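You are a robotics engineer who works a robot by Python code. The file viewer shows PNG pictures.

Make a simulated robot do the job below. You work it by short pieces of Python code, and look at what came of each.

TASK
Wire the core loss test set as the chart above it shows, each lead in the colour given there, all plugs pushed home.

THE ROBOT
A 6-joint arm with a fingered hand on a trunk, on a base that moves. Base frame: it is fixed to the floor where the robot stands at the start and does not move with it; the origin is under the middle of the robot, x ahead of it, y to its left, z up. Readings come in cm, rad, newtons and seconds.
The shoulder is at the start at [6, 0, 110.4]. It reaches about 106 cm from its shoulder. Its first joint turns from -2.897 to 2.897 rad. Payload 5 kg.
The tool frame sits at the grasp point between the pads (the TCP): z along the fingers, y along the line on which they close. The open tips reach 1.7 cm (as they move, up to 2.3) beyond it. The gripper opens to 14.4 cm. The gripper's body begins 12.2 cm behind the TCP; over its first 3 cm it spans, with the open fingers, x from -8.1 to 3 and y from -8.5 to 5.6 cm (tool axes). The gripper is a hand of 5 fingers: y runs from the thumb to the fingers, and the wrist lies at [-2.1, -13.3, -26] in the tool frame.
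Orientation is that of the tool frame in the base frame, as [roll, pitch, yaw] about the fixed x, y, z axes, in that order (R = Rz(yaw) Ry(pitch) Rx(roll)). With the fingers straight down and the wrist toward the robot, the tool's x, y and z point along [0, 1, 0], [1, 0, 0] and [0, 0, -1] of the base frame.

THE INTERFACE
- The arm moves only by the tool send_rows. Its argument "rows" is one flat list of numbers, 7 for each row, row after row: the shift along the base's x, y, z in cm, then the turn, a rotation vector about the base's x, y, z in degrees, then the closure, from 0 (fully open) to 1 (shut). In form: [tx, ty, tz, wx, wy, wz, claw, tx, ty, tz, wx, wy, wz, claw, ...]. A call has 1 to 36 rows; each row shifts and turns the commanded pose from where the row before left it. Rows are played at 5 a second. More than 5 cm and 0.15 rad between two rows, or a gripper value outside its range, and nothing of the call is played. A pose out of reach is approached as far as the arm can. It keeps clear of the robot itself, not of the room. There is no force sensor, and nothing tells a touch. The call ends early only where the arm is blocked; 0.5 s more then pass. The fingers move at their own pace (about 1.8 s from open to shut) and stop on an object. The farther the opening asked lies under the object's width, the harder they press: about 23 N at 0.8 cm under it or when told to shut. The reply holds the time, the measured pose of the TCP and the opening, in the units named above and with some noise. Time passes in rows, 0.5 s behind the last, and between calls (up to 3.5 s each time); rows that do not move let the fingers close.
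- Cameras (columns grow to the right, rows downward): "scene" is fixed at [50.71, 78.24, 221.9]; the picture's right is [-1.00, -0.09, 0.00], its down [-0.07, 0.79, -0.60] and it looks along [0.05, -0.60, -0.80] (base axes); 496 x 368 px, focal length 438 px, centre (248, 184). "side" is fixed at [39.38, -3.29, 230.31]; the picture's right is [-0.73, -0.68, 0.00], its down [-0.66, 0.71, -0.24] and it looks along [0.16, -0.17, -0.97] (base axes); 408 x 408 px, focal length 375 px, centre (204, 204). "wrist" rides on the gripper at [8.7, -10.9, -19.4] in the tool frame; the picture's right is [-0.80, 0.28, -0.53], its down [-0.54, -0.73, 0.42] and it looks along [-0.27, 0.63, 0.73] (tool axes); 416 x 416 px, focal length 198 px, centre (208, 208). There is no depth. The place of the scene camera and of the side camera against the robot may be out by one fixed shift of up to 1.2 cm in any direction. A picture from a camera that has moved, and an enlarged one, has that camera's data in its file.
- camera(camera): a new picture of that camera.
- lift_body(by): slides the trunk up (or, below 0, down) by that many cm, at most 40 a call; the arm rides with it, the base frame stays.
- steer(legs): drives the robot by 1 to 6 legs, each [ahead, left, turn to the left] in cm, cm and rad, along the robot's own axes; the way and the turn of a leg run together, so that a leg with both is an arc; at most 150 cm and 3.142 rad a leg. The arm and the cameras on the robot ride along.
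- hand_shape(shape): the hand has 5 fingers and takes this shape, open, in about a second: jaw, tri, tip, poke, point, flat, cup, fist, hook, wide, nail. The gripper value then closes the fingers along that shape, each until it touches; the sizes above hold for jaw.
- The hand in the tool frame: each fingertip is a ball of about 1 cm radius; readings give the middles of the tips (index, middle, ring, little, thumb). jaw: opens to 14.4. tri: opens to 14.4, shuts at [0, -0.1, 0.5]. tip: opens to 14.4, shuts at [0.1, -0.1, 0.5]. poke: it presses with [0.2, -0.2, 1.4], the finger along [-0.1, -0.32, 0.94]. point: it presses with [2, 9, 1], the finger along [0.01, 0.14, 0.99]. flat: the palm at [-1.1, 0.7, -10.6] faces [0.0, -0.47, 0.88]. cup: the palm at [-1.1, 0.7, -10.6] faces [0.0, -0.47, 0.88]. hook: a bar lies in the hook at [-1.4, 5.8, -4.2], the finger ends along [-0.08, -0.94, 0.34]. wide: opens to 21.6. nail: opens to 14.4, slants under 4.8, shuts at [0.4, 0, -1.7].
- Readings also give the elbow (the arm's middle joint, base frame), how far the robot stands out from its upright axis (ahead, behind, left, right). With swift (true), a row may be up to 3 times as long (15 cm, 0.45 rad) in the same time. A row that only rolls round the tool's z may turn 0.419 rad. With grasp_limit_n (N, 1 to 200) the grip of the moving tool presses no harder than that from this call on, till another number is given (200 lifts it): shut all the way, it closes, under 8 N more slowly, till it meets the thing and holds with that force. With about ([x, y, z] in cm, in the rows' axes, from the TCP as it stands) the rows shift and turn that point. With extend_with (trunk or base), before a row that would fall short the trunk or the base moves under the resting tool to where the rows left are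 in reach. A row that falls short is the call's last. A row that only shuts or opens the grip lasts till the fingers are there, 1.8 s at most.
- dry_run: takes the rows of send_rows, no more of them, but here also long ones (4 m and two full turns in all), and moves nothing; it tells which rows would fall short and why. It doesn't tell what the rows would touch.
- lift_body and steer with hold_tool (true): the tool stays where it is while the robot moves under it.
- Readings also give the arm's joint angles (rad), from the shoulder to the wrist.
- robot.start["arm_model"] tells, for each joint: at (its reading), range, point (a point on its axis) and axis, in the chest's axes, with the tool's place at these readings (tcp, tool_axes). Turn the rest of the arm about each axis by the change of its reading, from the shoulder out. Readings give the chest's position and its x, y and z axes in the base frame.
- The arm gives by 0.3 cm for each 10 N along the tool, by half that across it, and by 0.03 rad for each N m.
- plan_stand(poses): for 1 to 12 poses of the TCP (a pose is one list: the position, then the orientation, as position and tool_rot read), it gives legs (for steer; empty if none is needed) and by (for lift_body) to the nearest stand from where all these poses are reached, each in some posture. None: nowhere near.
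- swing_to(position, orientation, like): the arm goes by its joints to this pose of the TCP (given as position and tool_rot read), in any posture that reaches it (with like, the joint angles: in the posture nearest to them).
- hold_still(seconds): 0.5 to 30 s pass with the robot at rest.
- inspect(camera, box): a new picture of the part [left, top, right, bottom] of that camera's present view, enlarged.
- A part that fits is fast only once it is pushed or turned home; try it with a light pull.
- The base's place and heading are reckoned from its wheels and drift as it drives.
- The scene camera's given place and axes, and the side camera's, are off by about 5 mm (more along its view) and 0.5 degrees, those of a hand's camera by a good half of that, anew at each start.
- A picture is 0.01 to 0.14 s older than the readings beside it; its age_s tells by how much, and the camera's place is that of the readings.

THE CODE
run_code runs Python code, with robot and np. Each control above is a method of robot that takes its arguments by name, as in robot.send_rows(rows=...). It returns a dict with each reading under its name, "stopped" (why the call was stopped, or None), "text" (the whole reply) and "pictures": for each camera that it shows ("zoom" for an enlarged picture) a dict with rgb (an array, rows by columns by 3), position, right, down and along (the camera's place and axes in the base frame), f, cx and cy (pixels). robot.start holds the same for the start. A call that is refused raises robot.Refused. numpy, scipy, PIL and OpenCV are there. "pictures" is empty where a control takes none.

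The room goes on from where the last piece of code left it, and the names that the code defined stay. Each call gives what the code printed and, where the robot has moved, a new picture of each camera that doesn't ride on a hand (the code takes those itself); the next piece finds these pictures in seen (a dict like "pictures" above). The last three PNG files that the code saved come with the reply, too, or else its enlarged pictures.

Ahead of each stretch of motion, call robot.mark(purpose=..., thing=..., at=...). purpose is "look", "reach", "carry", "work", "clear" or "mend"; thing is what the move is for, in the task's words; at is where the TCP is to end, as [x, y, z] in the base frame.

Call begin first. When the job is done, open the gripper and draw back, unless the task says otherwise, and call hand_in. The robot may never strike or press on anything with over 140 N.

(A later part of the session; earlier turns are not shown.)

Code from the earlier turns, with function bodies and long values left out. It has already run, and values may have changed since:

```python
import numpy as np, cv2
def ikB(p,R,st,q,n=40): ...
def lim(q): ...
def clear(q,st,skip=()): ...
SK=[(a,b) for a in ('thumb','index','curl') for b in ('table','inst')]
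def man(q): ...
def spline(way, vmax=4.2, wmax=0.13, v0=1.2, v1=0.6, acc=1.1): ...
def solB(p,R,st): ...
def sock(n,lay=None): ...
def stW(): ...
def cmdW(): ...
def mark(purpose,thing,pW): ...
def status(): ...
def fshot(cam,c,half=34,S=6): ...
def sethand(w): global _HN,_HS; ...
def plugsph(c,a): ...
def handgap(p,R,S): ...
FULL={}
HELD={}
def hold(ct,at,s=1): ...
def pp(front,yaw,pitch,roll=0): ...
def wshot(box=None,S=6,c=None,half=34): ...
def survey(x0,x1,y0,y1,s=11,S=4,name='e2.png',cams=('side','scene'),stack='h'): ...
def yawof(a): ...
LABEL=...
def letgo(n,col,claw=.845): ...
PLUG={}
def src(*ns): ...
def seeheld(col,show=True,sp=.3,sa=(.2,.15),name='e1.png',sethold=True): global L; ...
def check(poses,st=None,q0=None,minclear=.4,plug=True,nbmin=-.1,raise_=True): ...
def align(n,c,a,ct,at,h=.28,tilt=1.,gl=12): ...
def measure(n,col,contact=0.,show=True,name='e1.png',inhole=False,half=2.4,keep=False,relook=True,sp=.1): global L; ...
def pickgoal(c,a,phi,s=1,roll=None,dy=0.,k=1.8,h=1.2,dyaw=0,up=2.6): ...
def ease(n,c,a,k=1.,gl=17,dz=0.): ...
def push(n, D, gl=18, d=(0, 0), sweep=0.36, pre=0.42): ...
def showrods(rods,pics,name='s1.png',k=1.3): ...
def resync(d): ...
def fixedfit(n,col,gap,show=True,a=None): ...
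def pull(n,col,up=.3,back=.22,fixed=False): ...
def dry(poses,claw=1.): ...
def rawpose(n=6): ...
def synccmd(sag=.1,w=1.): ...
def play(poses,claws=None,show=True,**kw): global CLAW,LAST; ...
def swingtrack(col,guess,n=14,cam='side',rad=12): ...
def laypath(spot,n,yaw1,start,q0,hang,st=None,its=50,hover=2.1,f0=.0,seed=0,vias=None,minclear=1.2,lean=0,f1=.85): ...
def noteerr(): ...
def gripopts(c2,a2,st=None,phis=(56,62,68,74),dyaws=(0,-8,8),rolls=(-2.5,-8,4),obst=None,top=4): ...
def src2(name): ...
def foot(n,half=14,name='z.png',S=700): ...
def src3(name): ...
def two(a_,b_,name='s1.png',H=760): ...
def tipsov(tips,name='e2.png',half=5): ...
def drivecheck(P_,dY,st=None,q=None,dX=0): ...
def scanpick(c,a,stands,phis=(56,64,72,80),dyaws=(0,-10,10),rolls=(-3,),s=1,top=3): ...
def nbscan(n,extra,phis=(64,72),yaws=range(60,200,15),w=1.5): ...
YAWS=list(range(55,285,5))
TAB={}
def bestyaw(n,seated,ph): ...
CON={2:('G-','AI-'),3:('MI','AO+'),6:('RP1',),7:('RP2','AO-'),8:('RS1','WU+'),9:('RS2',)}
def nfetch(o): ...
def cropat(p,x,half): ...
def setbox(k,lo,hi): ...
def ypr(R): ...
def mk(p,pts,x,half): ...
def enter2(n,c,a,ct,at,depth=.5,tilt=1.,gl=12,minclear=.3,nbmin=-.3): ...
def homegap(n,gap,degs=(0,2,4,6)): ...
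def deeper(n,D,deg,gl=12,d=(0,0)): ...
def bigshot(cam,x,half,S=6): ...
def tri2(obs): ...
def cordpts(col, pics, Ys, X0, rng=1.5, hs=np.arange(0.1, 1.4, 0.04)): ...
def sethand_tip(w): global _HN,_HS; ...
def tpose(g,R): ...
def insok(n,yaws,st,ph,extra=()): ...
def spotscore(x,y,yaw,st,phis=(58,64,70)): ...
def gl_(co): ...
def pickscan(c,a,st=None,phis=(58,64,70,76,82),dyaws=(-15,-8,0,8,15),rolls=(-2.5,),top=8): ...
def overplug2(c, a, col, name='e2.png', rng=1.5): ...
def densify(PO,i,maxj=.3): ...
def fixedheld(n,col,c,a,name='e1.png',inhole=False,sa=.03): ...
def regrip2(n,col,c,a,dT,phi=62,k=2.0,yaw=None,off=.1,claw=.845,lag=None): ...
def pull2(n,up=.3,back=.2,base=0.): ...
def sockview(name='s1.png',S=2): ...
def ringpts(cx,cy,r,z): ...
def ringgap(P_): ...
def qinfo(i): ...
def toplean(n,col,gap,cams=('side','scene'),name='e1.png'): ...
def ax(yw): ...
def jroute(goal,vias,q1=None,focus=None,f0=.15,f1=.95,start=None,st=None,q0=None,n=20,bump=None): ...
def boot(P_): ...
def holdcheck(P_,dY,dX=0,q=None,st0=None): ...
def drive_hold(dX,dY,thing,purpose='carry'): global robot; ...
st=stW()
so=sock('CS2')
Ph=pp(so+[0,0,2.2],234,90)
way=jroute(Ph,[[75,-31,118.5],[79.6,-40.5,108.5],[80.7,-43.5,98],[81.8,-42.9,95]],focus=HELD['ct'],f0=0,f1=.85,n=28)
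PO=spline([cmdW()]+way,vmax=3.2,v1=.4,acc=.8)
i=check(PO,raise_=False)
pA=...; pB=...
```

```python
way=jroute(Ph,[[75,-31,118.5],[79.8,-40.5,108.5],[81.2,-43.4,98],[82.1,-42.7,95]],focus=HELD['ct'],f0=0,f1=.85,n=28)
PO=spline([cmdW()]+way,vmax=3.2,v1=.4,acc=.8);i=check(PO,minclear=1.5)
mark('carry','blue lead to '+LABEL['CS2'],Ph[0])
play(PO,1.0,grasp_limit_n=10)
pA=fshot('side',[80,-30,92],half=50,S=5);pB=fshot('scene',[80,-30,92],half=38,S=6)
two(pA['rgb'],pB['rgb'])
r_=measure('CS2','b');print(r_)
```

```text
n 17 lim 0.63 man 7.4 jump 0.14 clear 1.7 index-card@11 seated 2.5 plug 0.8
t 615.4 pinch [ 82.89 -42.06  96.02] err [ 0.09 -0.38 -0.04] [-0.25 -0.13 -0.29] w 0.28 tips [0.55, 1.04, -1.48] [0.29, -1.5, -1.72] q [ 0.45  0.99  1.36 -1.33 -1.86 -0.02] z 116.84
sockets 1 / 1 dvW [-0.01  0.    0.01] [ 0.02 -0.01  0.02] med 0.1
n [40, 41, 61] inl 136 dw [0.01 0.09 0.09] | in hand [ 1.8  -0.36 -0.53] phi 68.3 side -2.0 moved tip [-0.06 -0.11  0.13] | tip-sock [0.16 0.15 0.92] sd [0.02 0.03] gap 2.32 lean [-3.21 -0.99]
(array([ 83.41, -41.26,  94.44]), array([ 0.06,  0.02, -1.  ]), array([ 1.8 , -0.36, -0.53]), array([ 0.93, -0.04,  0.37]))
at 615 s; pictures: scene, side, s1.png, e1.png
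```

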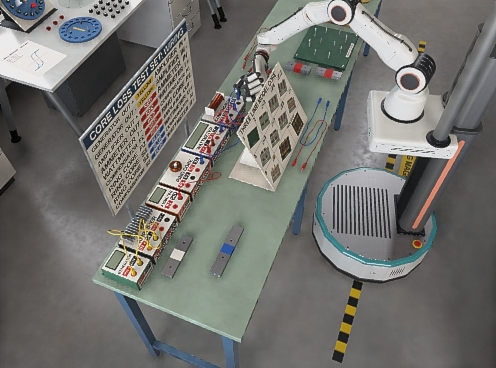

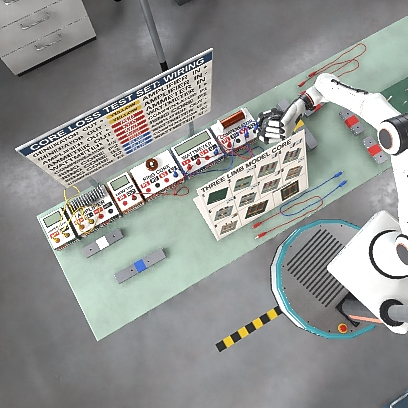

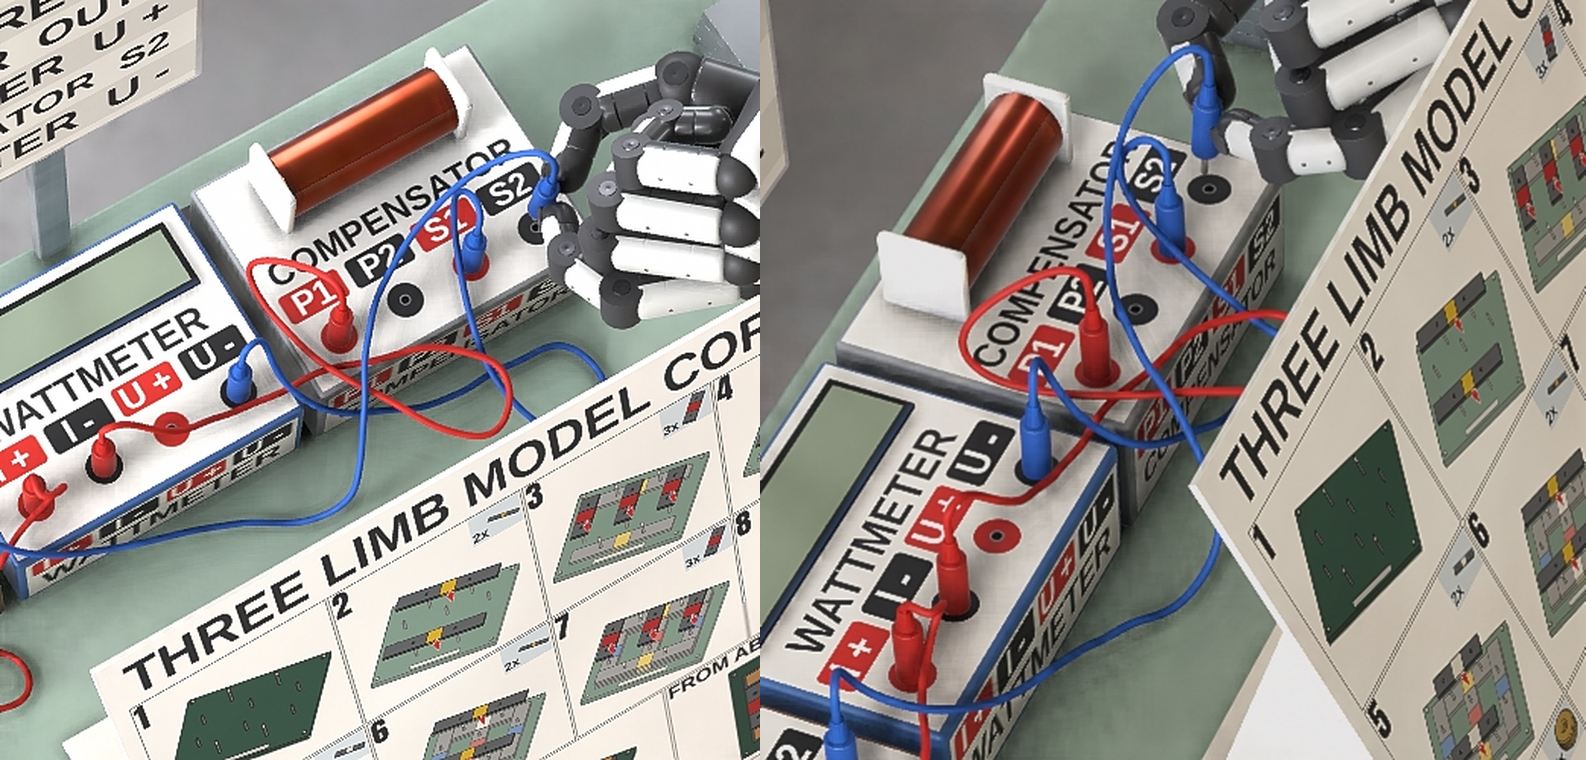

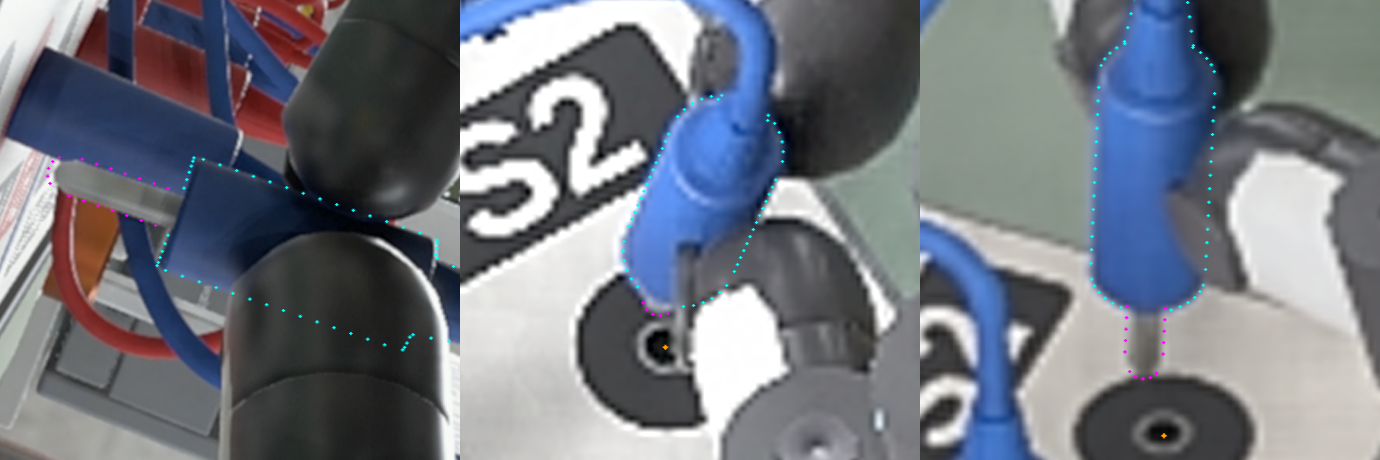

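```python
c,a,ct,at=r_
align('CS2',c,a,ct,at,h=.35)
r_=measure('CS2','b')
```

```text
n 2 lim 0.99 man 9.3 jump 0.04 clear 3.3 index-card@0 seated 2.4 plug 9.0
t 616.1 pinch [ 82.88 -42.02  95.51] err [ 0.06 -0.25 -0.03] [-0.54 -0.13 -0.34] w 0.22 tips [0.55, 1.04, -1.48] [0.29, -1.5, -1.72] q [ 0.44  1.    1.34 -1.35 -1.86  0.05] z 116.84
sockets 1 / 1 dvW [-0.02  0.   -0.01] [-0.01  0.01  0.03] med 0.1
n [43, 38, 53] inl 122 dw [-0.02  0.02  0.04] | in hand [ 1.78 -0.35 -0.51] phi 68.4 side -2.4 moved tip [-0.02 -0.    0.02] | tip-sock [-0.02 -0.06  0.28] sd [0.02 0.03] gap 1.68 lean [-0.25  0.31]
at 616 s; pictures: scene, side, e1.png
```

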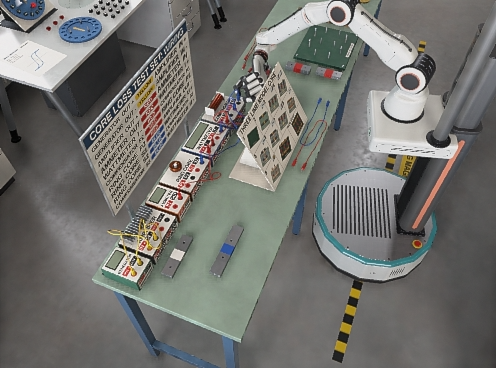

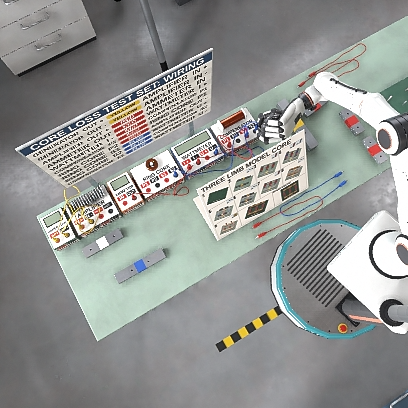

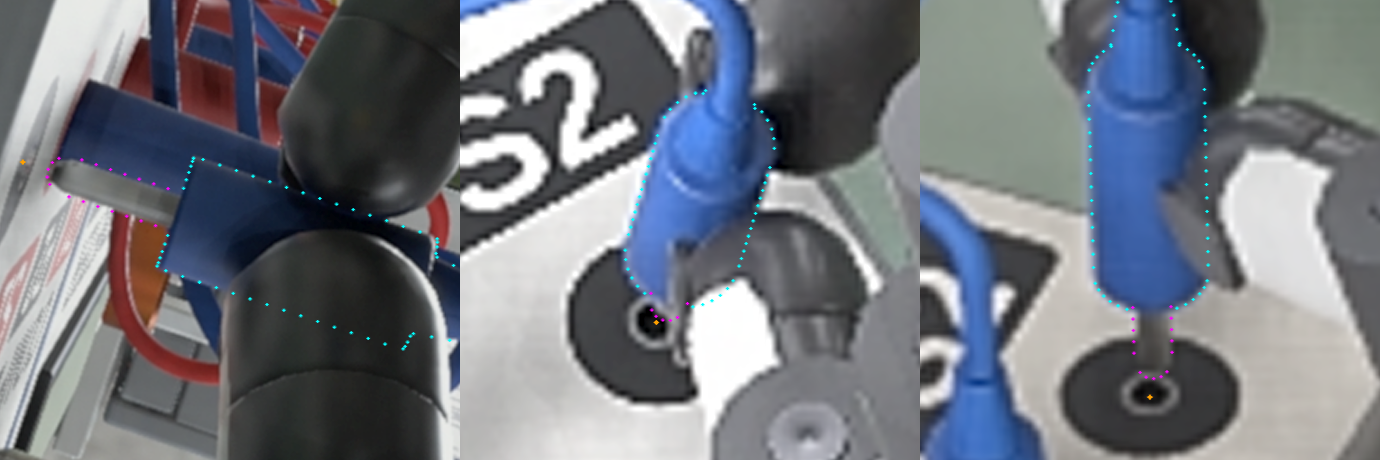

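```python
c,a,ct,at=r_
enter2('CS2',c,a,ct,at)
r_=measure('CS2','b',inhole=True)
print(homegap('CS2',r_[0][2]-so[2]))
```

```text
n 4 lim 0.99 man 9.2 jump 0.01 clear 2.8 cam-yel@3 seated 2.2 plug 9.0
t 617.2 pinch [ 82.9  -42.07  94.89] err [ 0.05 -0.34  0.15] [-0.28 -0.25 -0.32] w 0.22 tips [0.55, 1.04, -1.48] [0.29, -1.5, -1.72] q [ 0.44  1.02  1.33 -1.34 -1.87  0.05] z 116.84
no sockets seen
n [25, 40, 45] inl 100 dw [-0.07  0.03  0.17] | in hand [ 1.74 -0.36 -0.51] phi 68.4 side -3.6 moved tip [-0.04 -0.04  0.  ] | tip-sock [ 0.02  0.   -0.32] sd [0.02 0.02] gap 1.08 lean [-0.92  0.7 ]
0 phi 68 nb 2.2 index env 1.9 cam-redC lim 1.0
2 phi 66 nb 2.2 index env 2.5 cam-yel lim 1.02
4 phi 64 nb 2.2 index env 3.0 cam-yel lim 1.03
6 phi 62 nb 2.2 index env 3.3 index-card lim 1.04
None
at 617 s; pictures: scene, side, e1.png
```

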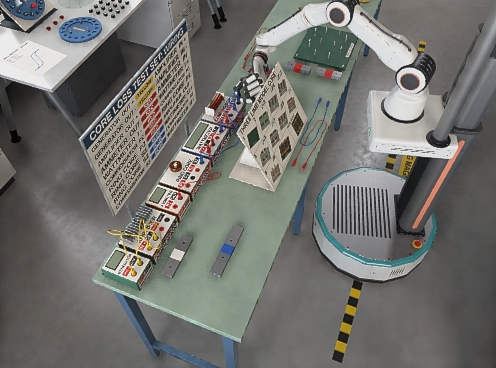

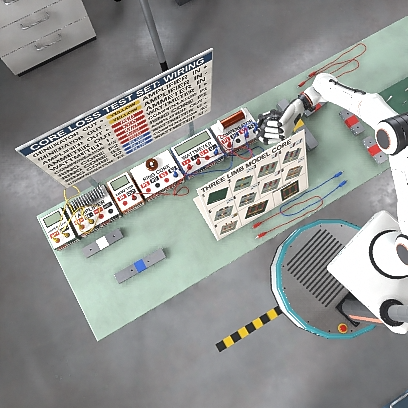

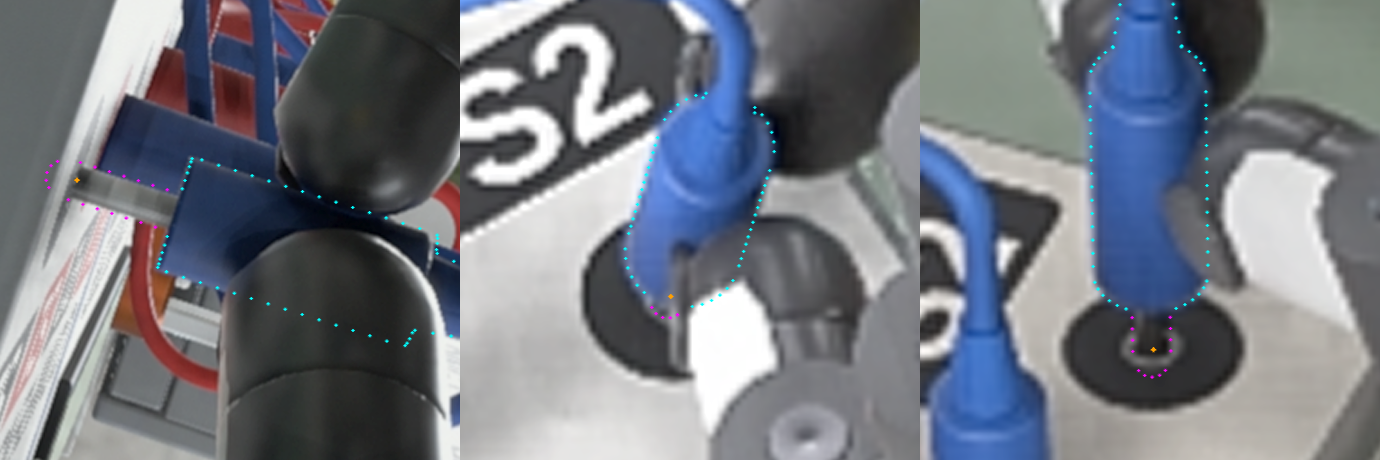

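```python
push('CS2',1.1,gl=17,sweep=.25)
foot('CS2')
c,a=toplean('CS2','b',0.1)
```

```text
t 619.1 pinch [ 82.87 -42.12  93.61] err [-0.19 -0.25  0.38] [-0.41 -0.14 -0.26] w 0.34 tips [0.6, 1.08, -1.49] [0.12, -1.34, -1.82] q [ 0.44  1.05  1.31 -1.34 -1.87  0.04] z 116.82
CS2 n [41, 40] gap 0.12 lean [-0.05 -2.7 ]
at 619 s; pictures: scene, side, z.png, e1.png
```

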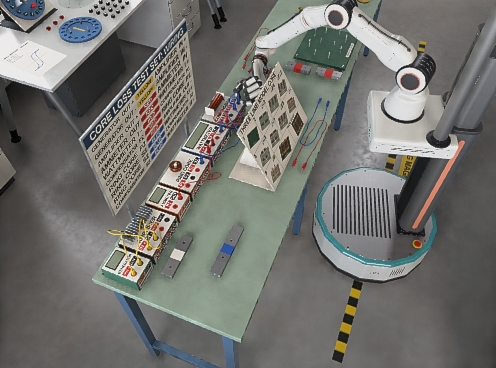

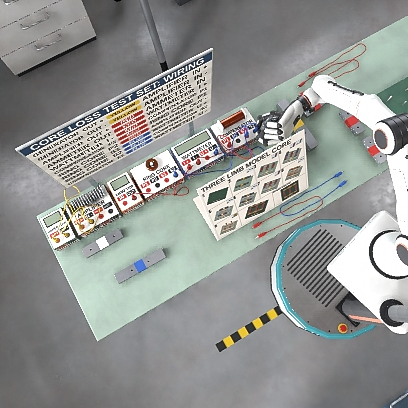

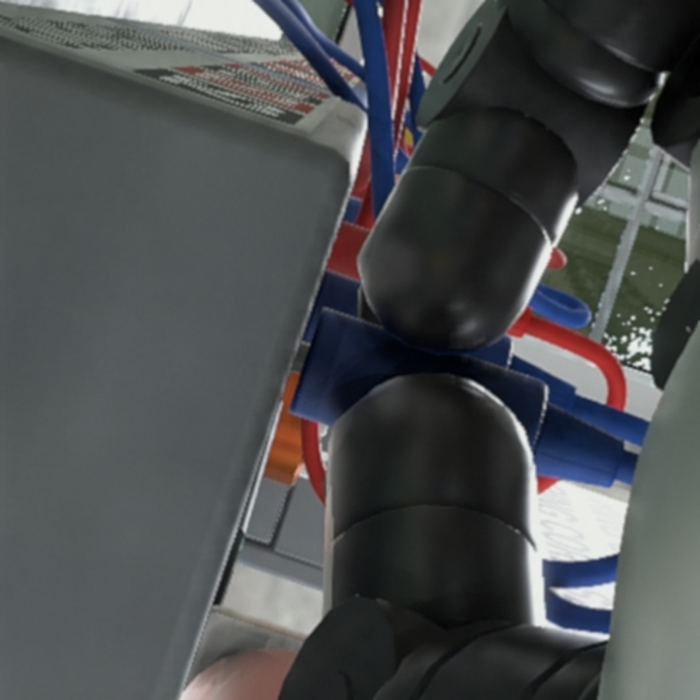

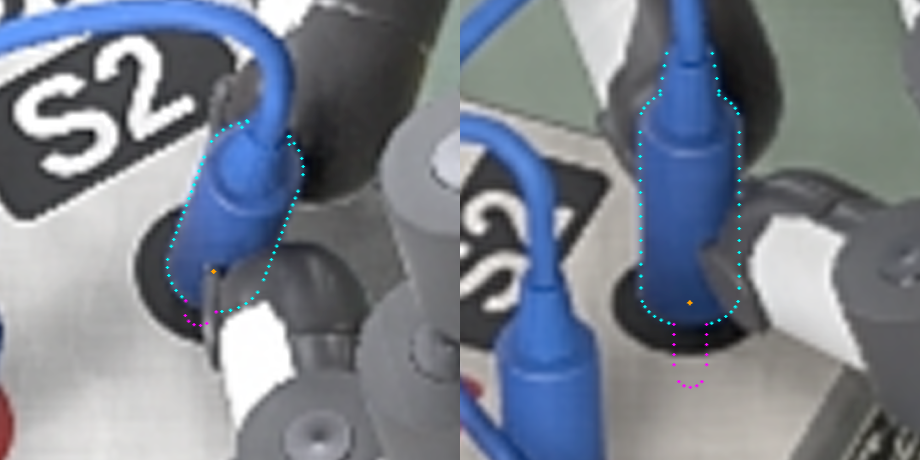

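```python
ease('CS2',c,a,gl=17,dz=-.12)
foot('CS2')
c,a=toplean('CS2','b',0.03)
```

```text
ease [0.   0.15]
t 620.2 pinch [ 82.88 -42.09  93.57] err [-0.18 -0.36  0.46] [-0.33 -0.21 -0.2 ] w 0.32 tips [0.56, 1.05, -1.53] [0.23, -1.39, -1.8] q [ 0.44  1.05  1.31 -1.34 -1.86  0.04] z 116.83
CS2 n [41, 41] gap 0.07 lean [ 0.16 -2.3 ]
at 620 s; pictures: scene, side, z.png, e1.png
```

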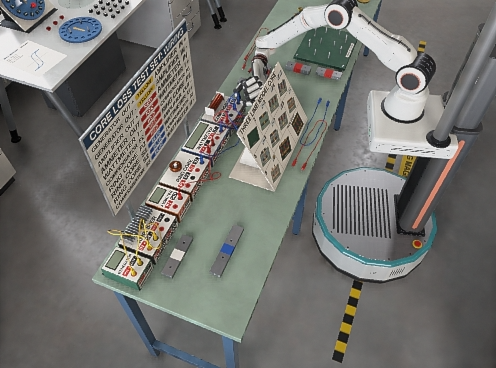

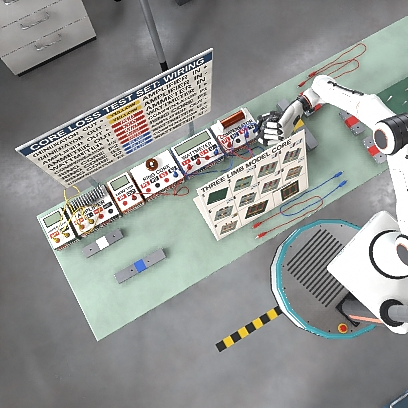

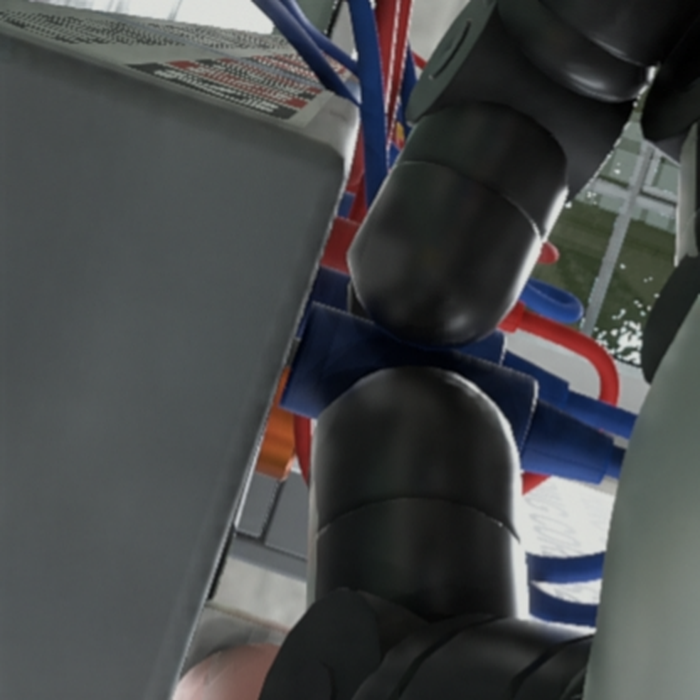

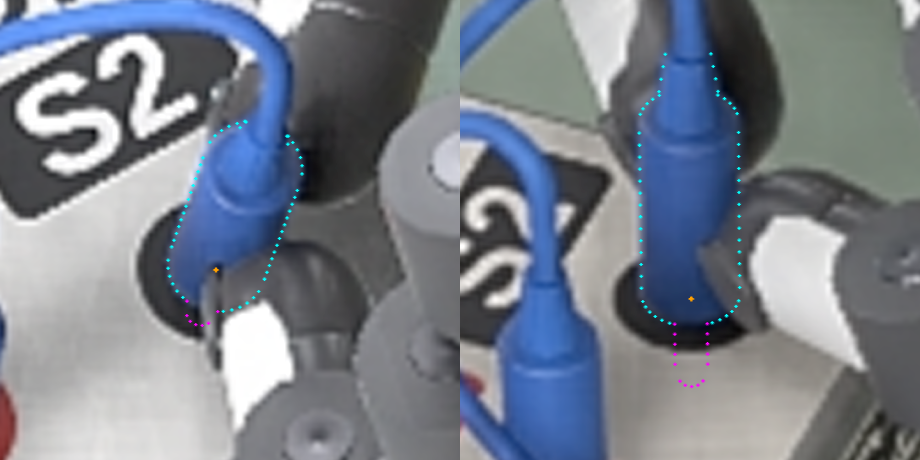

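```python
pB=wshot(c=so+[0,0,.2],half=8,S=6)
im=pB['rgb'].astype(float);im=(255*(im/255)**.55).astype(np.uint8)
import cv2
from PIL import Image
Image.fromarray(cv2.resize(im,(900,900),interpolation=cv2.INTER_CUBIC)).save('z.png');print(pB['position'],im.shape)
```

```text
[ 56.22 -83.92  91.59] (416, 416, 3)
at 620 s; pictures: z.png
```

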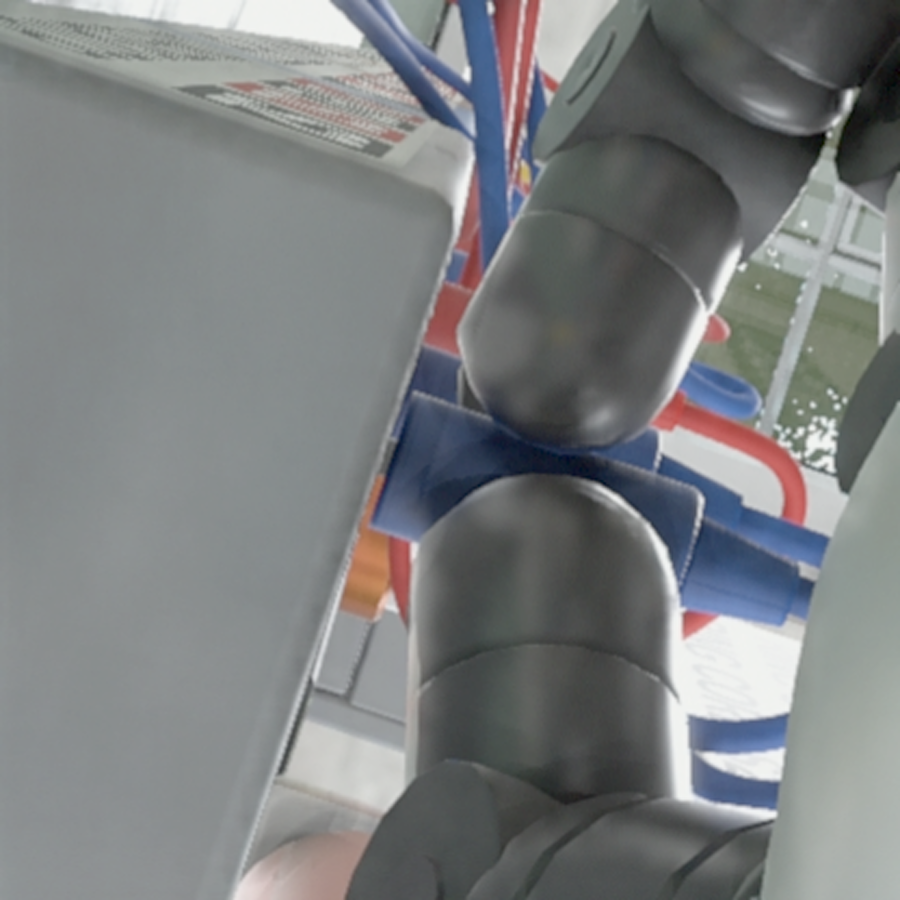

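```python
def foot2(n,name='z.png'):
    pB=wshot(c=sock(n)+[0,0,.2],half=8,S=6);im=pB['rgb'].astype(float);im=(255*(im/255)**.55).astype(np.uint8)
    Image.fromarray(cv2.resize(im,(900,900),interpolation=cv2.INTER_CUBIC)).save(name)
ease('CS2',c,a,k=1.3,gl=19,dz=-.14)
foot2('CS2')
c,a=toplean('CS2','b',0.03)
```

```text
ease [-0.01  0.16]
t 621.3 pinch [ 83.09 -41.91  93.42] err [ 0.03 -0.35  0.45] [-0.33 -0.21 -0.2 ] w 0.32 tips [0.69, 1.01, -1.56] [0.35, -1.57, -1.86] q [ 0.44  1.06  1.31 -1.34 -1.86  0.04] z 116.83
CS2 n [39, 40] gap 0.03 lean [1.29 1.36]
at 621 s; pictures: scene, side, z.png, e1.png
```

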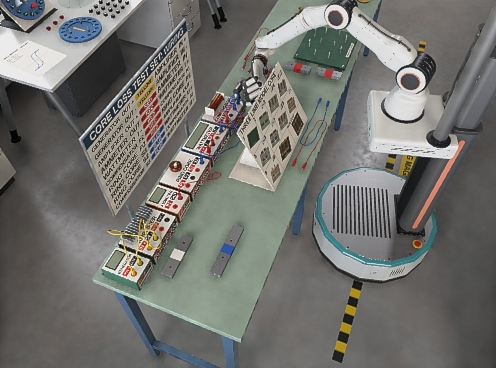

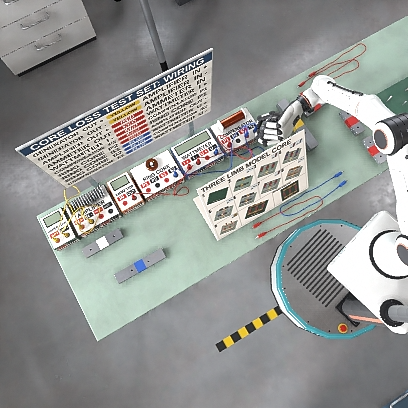

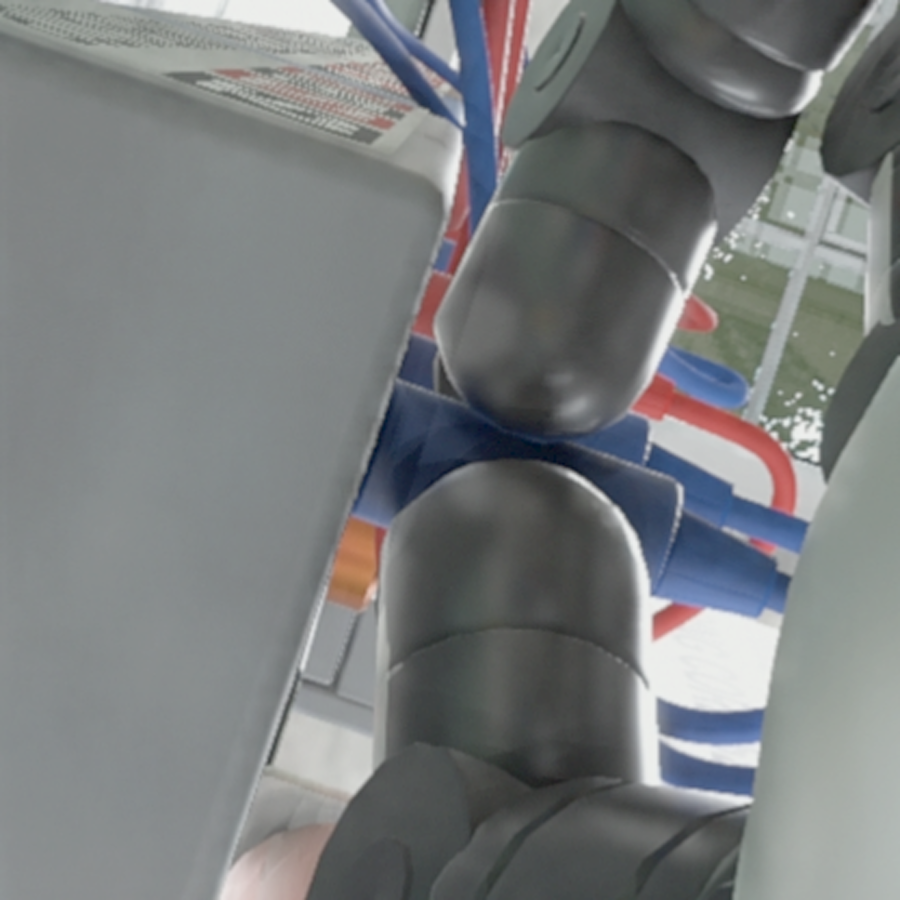

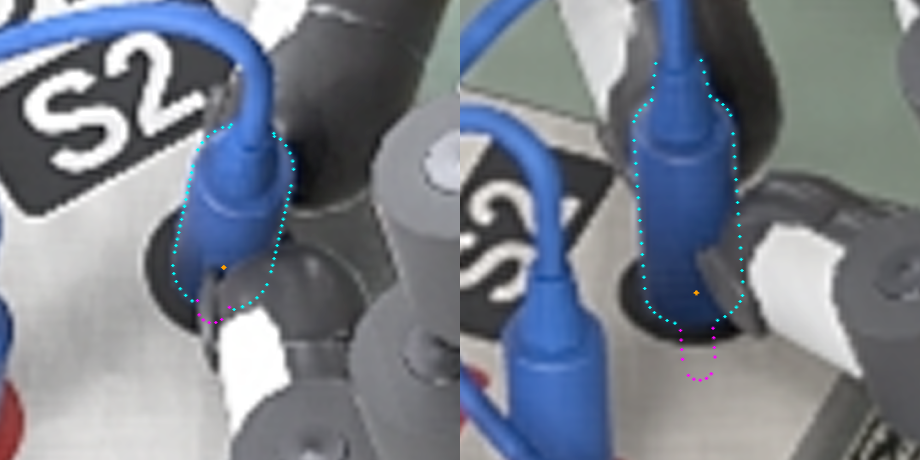

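```python
pull2('CS2',base=0.0)
foot2('CS2')
c,a=toplean('CS2','b',0.03)
```

```text
t 622.4 pinch [ 82.93 -41.8   93.74] err [ 0.04 -0.36  0.02] [-0.38 -0.11 -0.27] w 0.35 tips [0.52, 0.93, -1.65] [0.51, -1.54, -1.73] q [ 0.44  1.04  1.32 -1.34 -1.86  0.04] z 116.86
CS2 n [33, 39] gap 0.02 lean [-0.2   3.13]
at 622 s; pictures: scene, side, z.png, e1.png
```

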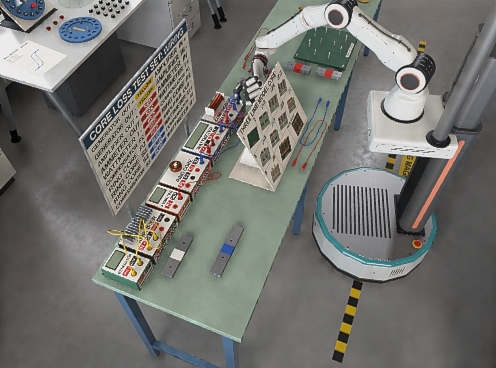

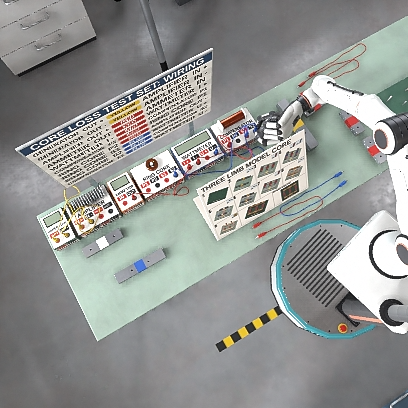

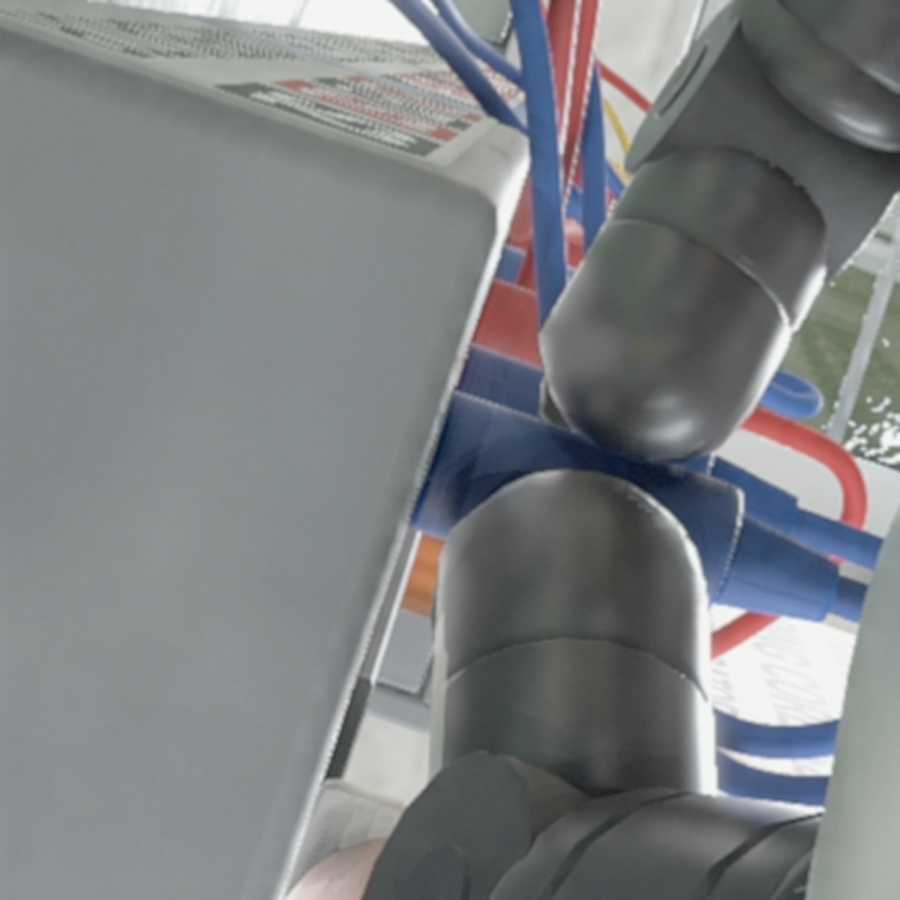

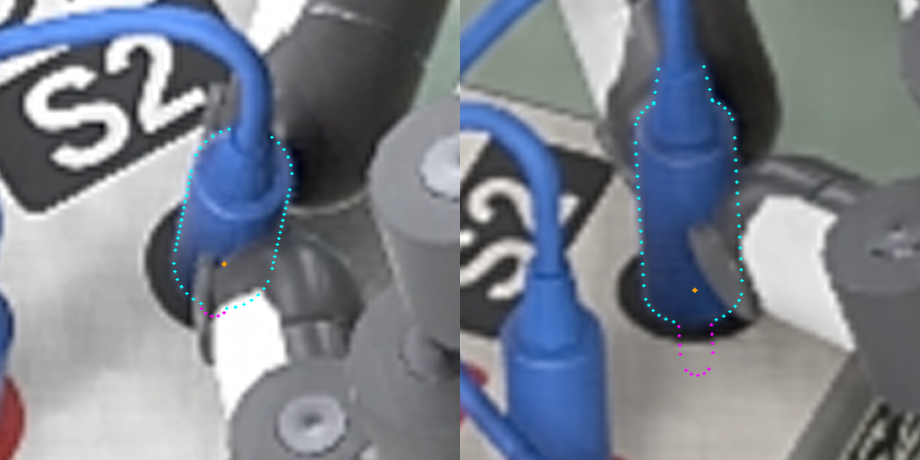

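```python
letgo('CS2','b');status()
S_=set(FULL)
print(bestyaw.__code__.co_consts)
for n,extra in [('CP2',[]),('WU+',[]),('RS1',[]),('RP2',['RS1']),('RP1',['RS1','RP2']),('RP2',['RS1','RP1']),('RS1',['RP2']),('RP1',[]),('RP2',['RP1']),('AO-',[]),('AO+',[]),('AO+',['AO-']),('AO-',['AO+']),('MI',['AO-']),('MI',[])]:
    print(n,extra,[bestyaw(n,S_|set(extra),ph) for ph in (64,72)])
```

```text
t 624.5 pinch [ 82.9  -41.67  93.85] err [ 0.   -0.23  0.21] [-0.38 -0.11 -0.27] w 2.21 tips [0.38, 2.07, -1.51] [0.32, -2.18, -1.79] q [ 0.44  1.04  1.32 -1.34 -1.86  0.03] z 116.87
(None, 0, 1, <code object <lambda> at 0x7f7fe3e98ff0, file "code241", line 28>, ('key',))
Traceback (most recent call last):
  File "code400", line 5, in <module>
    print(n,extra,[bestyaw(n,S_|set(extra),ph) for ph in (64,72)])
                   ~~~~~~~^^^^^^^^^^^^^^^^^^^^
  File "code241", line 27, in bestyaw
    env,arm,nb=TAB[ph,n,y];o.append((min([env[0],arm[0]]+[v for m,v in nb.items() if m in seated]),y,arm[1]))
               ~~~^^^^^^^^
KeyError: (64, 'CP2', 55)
at 625 s; pictures: scene, side
```

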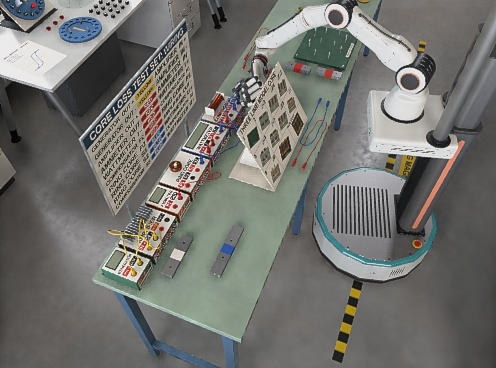

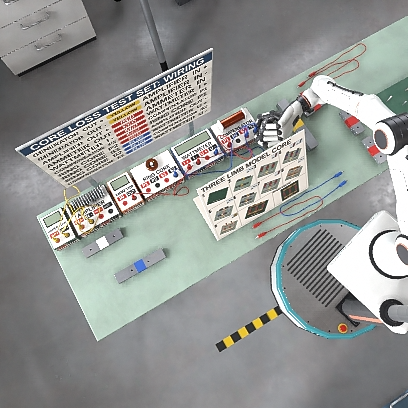

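```python
print(sorted({(k[0],k[1]) for k in TAB}));print(YAWS)
print({k:v for k,v in LABEL.items()});print(CON if 'CON' in globals() else '')
for k in sorted(TAB):
    if k[1]=='CP2':print(k,TAB[k][0],TAB[k][1],{m:round(v,1) for m,v in TAB[k][2].items() if v<3})
```

```text
[(64, 'AI-'), (64, 'AO+'), (64, 'AO-'), (64, 'G-'), (64, 'MI'), (64, 'RP1'), (64, 'RP2'), (64, 'RS1'), (64, 'RS2'), (64, 'WU+'), (72, 'AI-'), (72, 'AO+'), (72, 'AO-'), (72, 'G-'), (72, 'MI'), (72, 'RP1'), (72, 'RP2'), (72, 'RS1'), (72, 'RS2'), (72, 'WU+')]
[55, 60, 65, 70, 75, 80, 85, 90, 95, 100, 105, 110, 115, 120, 125, 130, 135, 140, 145, 150, 155, 160, 165, 170, 175, 180, 185, 190, 195, 200, 205, 210, 215, 220, 225, 230, 235, 240, 245, 250, 255, 260, 265, 270, 275, 280]
{'G+': 'GENERATOR OUT +', 'G-': 'GENERATOR OUT -', 'AI+': 'AMPLIFIER IN +', 'AI-': 'AMPLIFIER IN -', 'AO+': 'AMPLIFIER OUT +', 'AO-': 'AMPLIFIER OUT -', 'MI': 'AMMETER IN', 'MO': 'AMMETER OUT', 'RP1': 'RING CORE P1', 'RP2': 'RING CORE P2', 'RS1': 'RING CORE S1', 'RS2': 'RING CORE S2', 'WI+': 'WATTMETER I +', 'WI-': 'WATTMETER I -', 'WU+': 'WATTMETER U +', 'WU-': 'WATTMETER U -', 'CP1': 'COMPENSATOR P1', 'CP2': 'COMPENSATOR P2', 'CS1': 'COMPENSATOR S1', 'CS2': 'COMPENSATOR S2'}
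{2: ('G-', 'AI-'), 3: ('MI', 'AO+'), 6: ('RP1',), 7: ('RP2', 'AO-'), 8: ('RS1', 'WU+'), 9: ('RS2',)}
at 625 s; pictures: none, as the robot has not moved
```

```python
S_=set(FULL)
for n,extra in [('WU+',[]),('RS1',[]),('RP2',['RS1']),('RP1',['RS1','RP2']),('RP2',['RS1','RP1']),('RS1',['RP2']),('RP1',['RS1']),('AO-',[]),('AO+',[]),('AO+',['AO-']),('AO-',['AO+']),('MI',['AO-']),('MI',[])]:
    print(n,extra,[[(round(float(x[0]),1),x[1],x[2]) for x in bestyaw(n,S_|set(extra),ph)[:3]] if isinstance(bestyaw(n,S_|set(extra),ph),list) else bestyaw(n,S_|set(extra),ph) for ph in (64,72)])
st=stW()
for ph in (62,70):
    insok('CP2',[220,230,240,250,260,270,280],st,ph)
    insok('CP2',[60,70,80,90,100,110,120],(11,0,st[2],st[3]),ph)
```

```text
WU+ [] [(0.5013137104868706, 75, 20), (0.0581220599315449, 75, 4.4)]
RS1 [] [(2.1513767384656686, 135, 20), (2.1756544477343254, 135, 20)]
RP2 ['RS1'] [(1.0543434791070356, 155, 20), (0.9480160902354385, 155, 20)]
RP1 ['RS1', 'RP2'] [(1.354888747152795, 75, 20), (0.8263079901720205, 95, 20)]
RP2 ['RS1', 'RP1'] [(0.13620272528739585, 85, 4.4), (-0.3794379680805961, 80, 20)]
RS1 ['RP2'] [(0.09295930056960566, 105, 20), (-0.2272706601891778, 105, 20)]
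RP1 ['RS1'] [(1.354888747152795, 75, 20), (0.8263079901720205, 95, 20)]
AO- [] [(2.777854420630078, 190, 20), (2.8154694612379414, 190, 20)]
AO+ [] [(2.0126869895575834, 225, 4.4), (1.8295737437361894, 225, 4.4)]
AO+ ['AO-'] [(0.30212141425401506, 230, 20), (0.0011460055816941983, 225, 4.4)]
AO- ['AO+'] [(1.3141826278641764, 210, 20), (1.2480578190513645, 210, 4.4)]
MI ['AO-'] [(0.4304711129156292, 115, 20), (0.3211223776931172, 115, 20)]
MI [] [(2.342890110870155, 130, 4.4), (1.3805970921306288, 120, 20)]
CP2 st -57 220: l0.94 m11 c2.5 palm-card nb-0.5 | 230: l1.12 m10 c1.9 thumb-coil nb-0.2 | 240: l1.01 m9 c1.2 thumb-coil nb-0.0 | 250: l0.83 m6 c0.5 thumb-coil nb0.8 | 260: l0.49 m3 c-0.3 thumb-coil nb0.5 | 270: no ik | 280: no ik
CP2 st 0 60: l0.84 m9 c-2.1 index-coil nb-0.8 | 70: l1.09 m9 c-3.0 fore-card nb0.6 | 80: l0.97 m9 c-4.9 fore-card nb0.5 | 90: l0.84 m8 c-5.1 fore-card nb0.3 | 100: l0.74 m8 c-5.8 cam-card nb0.1 | 110: l0.69 m9 c-7.7 cam-card nb0.2 | 120: l0.67 m9 c-5.8 wrist-card nb-0.0
CP2 st -57 220: l0.92 m12 c0.8 cam-yel nb-1.1 | 230: l1.08 m11 c0.6 cam-yel nb-0.7 | 240: l0.98 m9 c0.6 cam-yel nb-0.7 | 250: l0.77 m7 c0.6 thumb-coil nb0.2 | 260: l0.42 m3 c-0.3 thumb-coil nb0.1 | 270: no ik | 280: no ik
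CP2 st 0 60: l0.86 m9 c-3.1 fore-card nb-1.0 | 70: l1.05 m10 c-4.1 fore-card nb-0.4 | 80: l0.99 m10 c-5.4 fore-card nb-0.1 | 90: l0.84 m10 c-6.6 fore-card nb-0.8 | 100: l0.74 m10 c-6.6 fore-card nb-0.8 | 110: l0.67 m11 c-9.0 cam-card nb-0.5 | 120: l0.64 m11 c-7.0 cam-card nb-0.4
at 625 s; pictures: none, as the robot has not moved
```

```python
survey(70,100,-112,-55,s=13,S=5)
print({k:(np.round(v[0],1),round(yawof(v[1]))) for k,v in PLUG.items() if k[:2] in('R4','R5','R3','B2')})
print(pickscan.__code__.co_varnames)
```

```text
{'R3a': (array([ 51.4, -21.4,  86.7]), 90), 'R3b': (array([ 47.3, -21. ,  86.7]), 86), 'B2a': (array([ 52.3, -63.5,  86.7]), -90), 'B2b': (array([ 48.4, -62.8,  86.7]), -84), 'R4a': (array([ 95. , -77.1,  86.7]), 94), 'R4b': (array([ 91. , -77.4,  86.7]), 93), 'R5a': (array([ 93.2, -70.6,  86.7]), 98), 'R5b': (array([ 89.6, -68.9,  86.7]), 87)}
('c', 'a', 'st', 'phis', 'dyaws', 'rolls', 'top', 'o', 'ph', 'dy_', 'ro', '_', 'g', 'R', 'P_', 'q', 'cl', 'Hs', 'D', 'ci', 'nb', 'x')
at 625 s; pictures: e2.png
```

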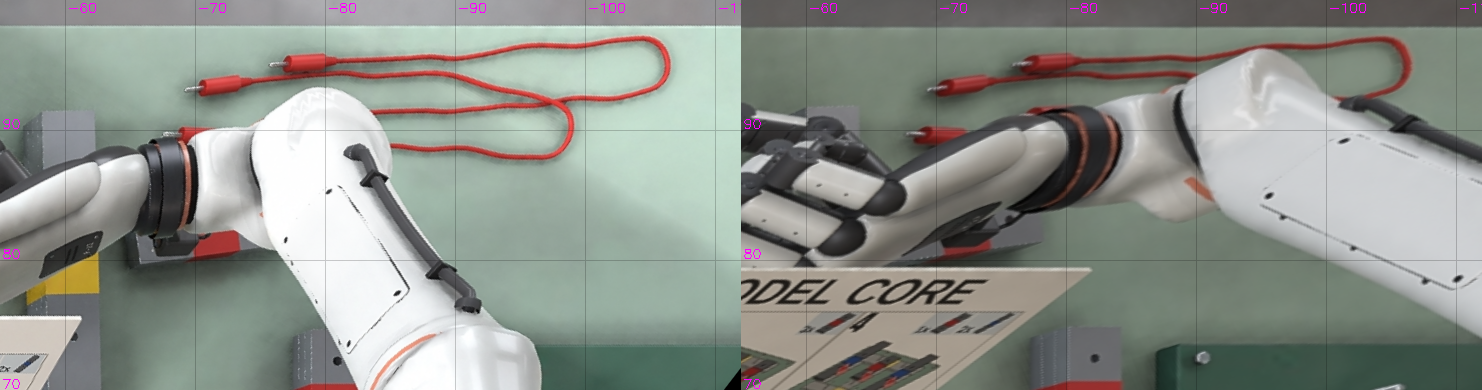

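```python
src('plugsph');src('handgap');src('pickcheck')
def pickscan2(c_,a_,others_,st=None,phis=(58,64,70),dyaws=(-20,-10,0,10,20),rolls=(-9,-6,-2.5,2,6),dys=(0,),hs=(1.19,),k=1.85,top=8,w=2.2):
    st=st or stW();sethand(w);Sx=np.vstack([plugsph(*o) for o in others_]) if others_ else None;out=[]
    for ph in phis:
        for dw in dyaws:
            q=None
            for ro in rolls:
                for dy_ in dys:
                  for h in hs:
                    P_=pickgoal(c_,a_,ph,1,ro,dy_,k,h,dw,up=0)[0]
                    q=solB(*P_,st) if q is None else ikB(*P_,st,q)[0]
                    if q is None:continue
                    cl=clear(q,st,SK);g=handgap(*P_,Sx) if Sx is not None else {'-':9};m=min(g,key=g.get)
                    out.append((round(min(cl[0],g[m]+.15,1.0)-.012*abs(dw)-.02*abs(ro+2.5)-.005*abs(ph-64)-(1 if lim(q)<.1 else 0),2),ph,dw,ro,dy_,h,'%.1f %s-%s'%cl,'nb %.2f %s'%(g[m],m),'lim %.2f man %.0f'%(lim(q),man(q)),np.round(q,2)))
    out.sort(key=lambda z:-z[0])
    for o in out[:top]:print(o)
    return out
for k_ in ('R5a','R5b'):
    print(k_);_=pickscan2(*PLUG[k_][:2],[PLUG[o][:2] for o in ('R5a','R5b','R4a','R4b') if o!=k_],top=6)
```

```text
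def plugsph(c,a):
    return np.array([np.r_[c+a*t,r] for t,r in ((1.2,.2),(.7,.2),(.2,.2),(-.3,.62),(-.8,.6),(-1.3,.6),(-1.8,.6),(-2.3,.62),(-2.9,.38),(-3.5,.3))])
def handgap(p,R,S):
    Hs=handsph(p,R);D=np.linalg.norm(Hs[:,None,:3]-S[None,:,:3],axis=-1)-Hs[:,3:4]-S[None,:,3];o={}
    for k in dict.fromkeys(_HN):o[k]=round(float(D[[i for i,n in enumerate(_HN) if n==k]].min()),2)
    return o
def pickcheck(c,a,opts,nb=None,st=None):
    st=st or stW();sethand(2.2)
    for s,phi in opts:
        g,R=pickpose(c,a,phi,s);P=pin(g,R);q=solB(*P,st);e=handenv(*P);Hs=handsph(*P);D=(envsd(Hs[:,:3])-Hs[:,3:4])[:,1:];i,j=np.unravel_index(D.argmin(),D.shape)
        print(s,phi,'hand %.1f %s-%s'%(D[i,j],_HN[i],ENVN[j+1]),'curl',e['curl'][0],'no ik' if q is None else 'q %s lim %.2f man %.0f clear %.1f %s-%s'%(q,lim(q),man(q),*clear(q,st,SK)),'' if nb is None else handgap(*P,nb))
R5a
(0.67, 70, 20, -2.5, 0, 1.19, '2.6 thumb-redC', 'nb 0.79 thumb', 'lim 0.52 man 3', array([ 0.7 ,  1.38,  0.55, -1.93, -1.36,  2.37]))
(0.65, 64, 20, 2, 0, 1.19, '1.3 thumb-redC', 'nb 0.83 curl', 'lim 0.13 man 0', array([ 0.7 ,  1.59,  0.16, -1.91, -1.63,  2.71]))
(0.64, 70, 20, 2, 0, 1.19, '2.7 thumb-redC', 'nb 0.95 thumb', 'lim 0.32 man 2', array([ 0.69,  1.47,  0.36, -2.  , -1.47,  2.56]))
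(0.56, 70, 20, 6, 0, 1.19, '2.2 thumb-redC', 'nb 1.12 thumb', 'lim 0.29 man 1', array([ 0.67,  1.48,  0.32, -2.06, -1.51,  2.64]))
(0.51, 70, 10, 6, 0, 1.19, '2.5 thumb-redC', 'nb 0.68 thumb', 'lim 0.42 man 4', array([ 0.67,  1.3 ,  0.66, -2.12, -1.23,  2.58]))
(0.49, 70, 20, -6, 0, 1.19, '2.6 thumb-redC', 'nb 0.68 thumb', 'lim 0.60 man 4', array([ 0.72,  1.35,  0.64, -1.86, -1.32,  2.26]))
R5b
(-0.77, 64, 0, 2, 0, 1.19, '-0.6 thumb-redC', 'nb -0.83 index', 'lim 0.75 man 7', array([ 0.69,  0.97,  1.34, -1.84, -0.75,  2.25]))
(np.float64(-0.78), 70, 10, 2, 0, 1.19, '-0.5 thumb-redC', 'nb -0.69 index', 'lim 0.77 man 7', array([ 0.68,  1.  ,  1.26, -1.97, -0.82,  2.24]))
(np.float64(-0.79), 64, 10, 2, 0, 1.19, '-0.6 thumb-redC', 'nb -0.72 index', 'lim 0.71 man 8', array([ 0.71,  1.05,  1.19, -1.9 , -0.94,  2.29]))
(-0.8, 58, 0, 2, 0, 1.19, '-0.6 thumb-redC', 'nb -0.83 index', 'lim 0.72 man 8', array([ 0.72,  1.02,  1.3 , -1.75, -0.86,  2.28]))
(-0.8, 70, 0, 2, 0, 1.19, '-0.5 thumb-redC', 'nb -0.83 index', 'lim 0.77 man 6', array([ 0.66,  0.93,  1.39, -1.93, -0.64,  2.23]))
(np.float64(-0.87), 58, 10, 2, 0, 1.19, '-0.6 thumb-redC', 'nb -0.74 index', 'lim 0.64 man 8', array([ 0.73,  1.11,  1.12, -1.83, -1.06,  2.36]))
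at 625 s; pictures: none, as the robot has not moved
```

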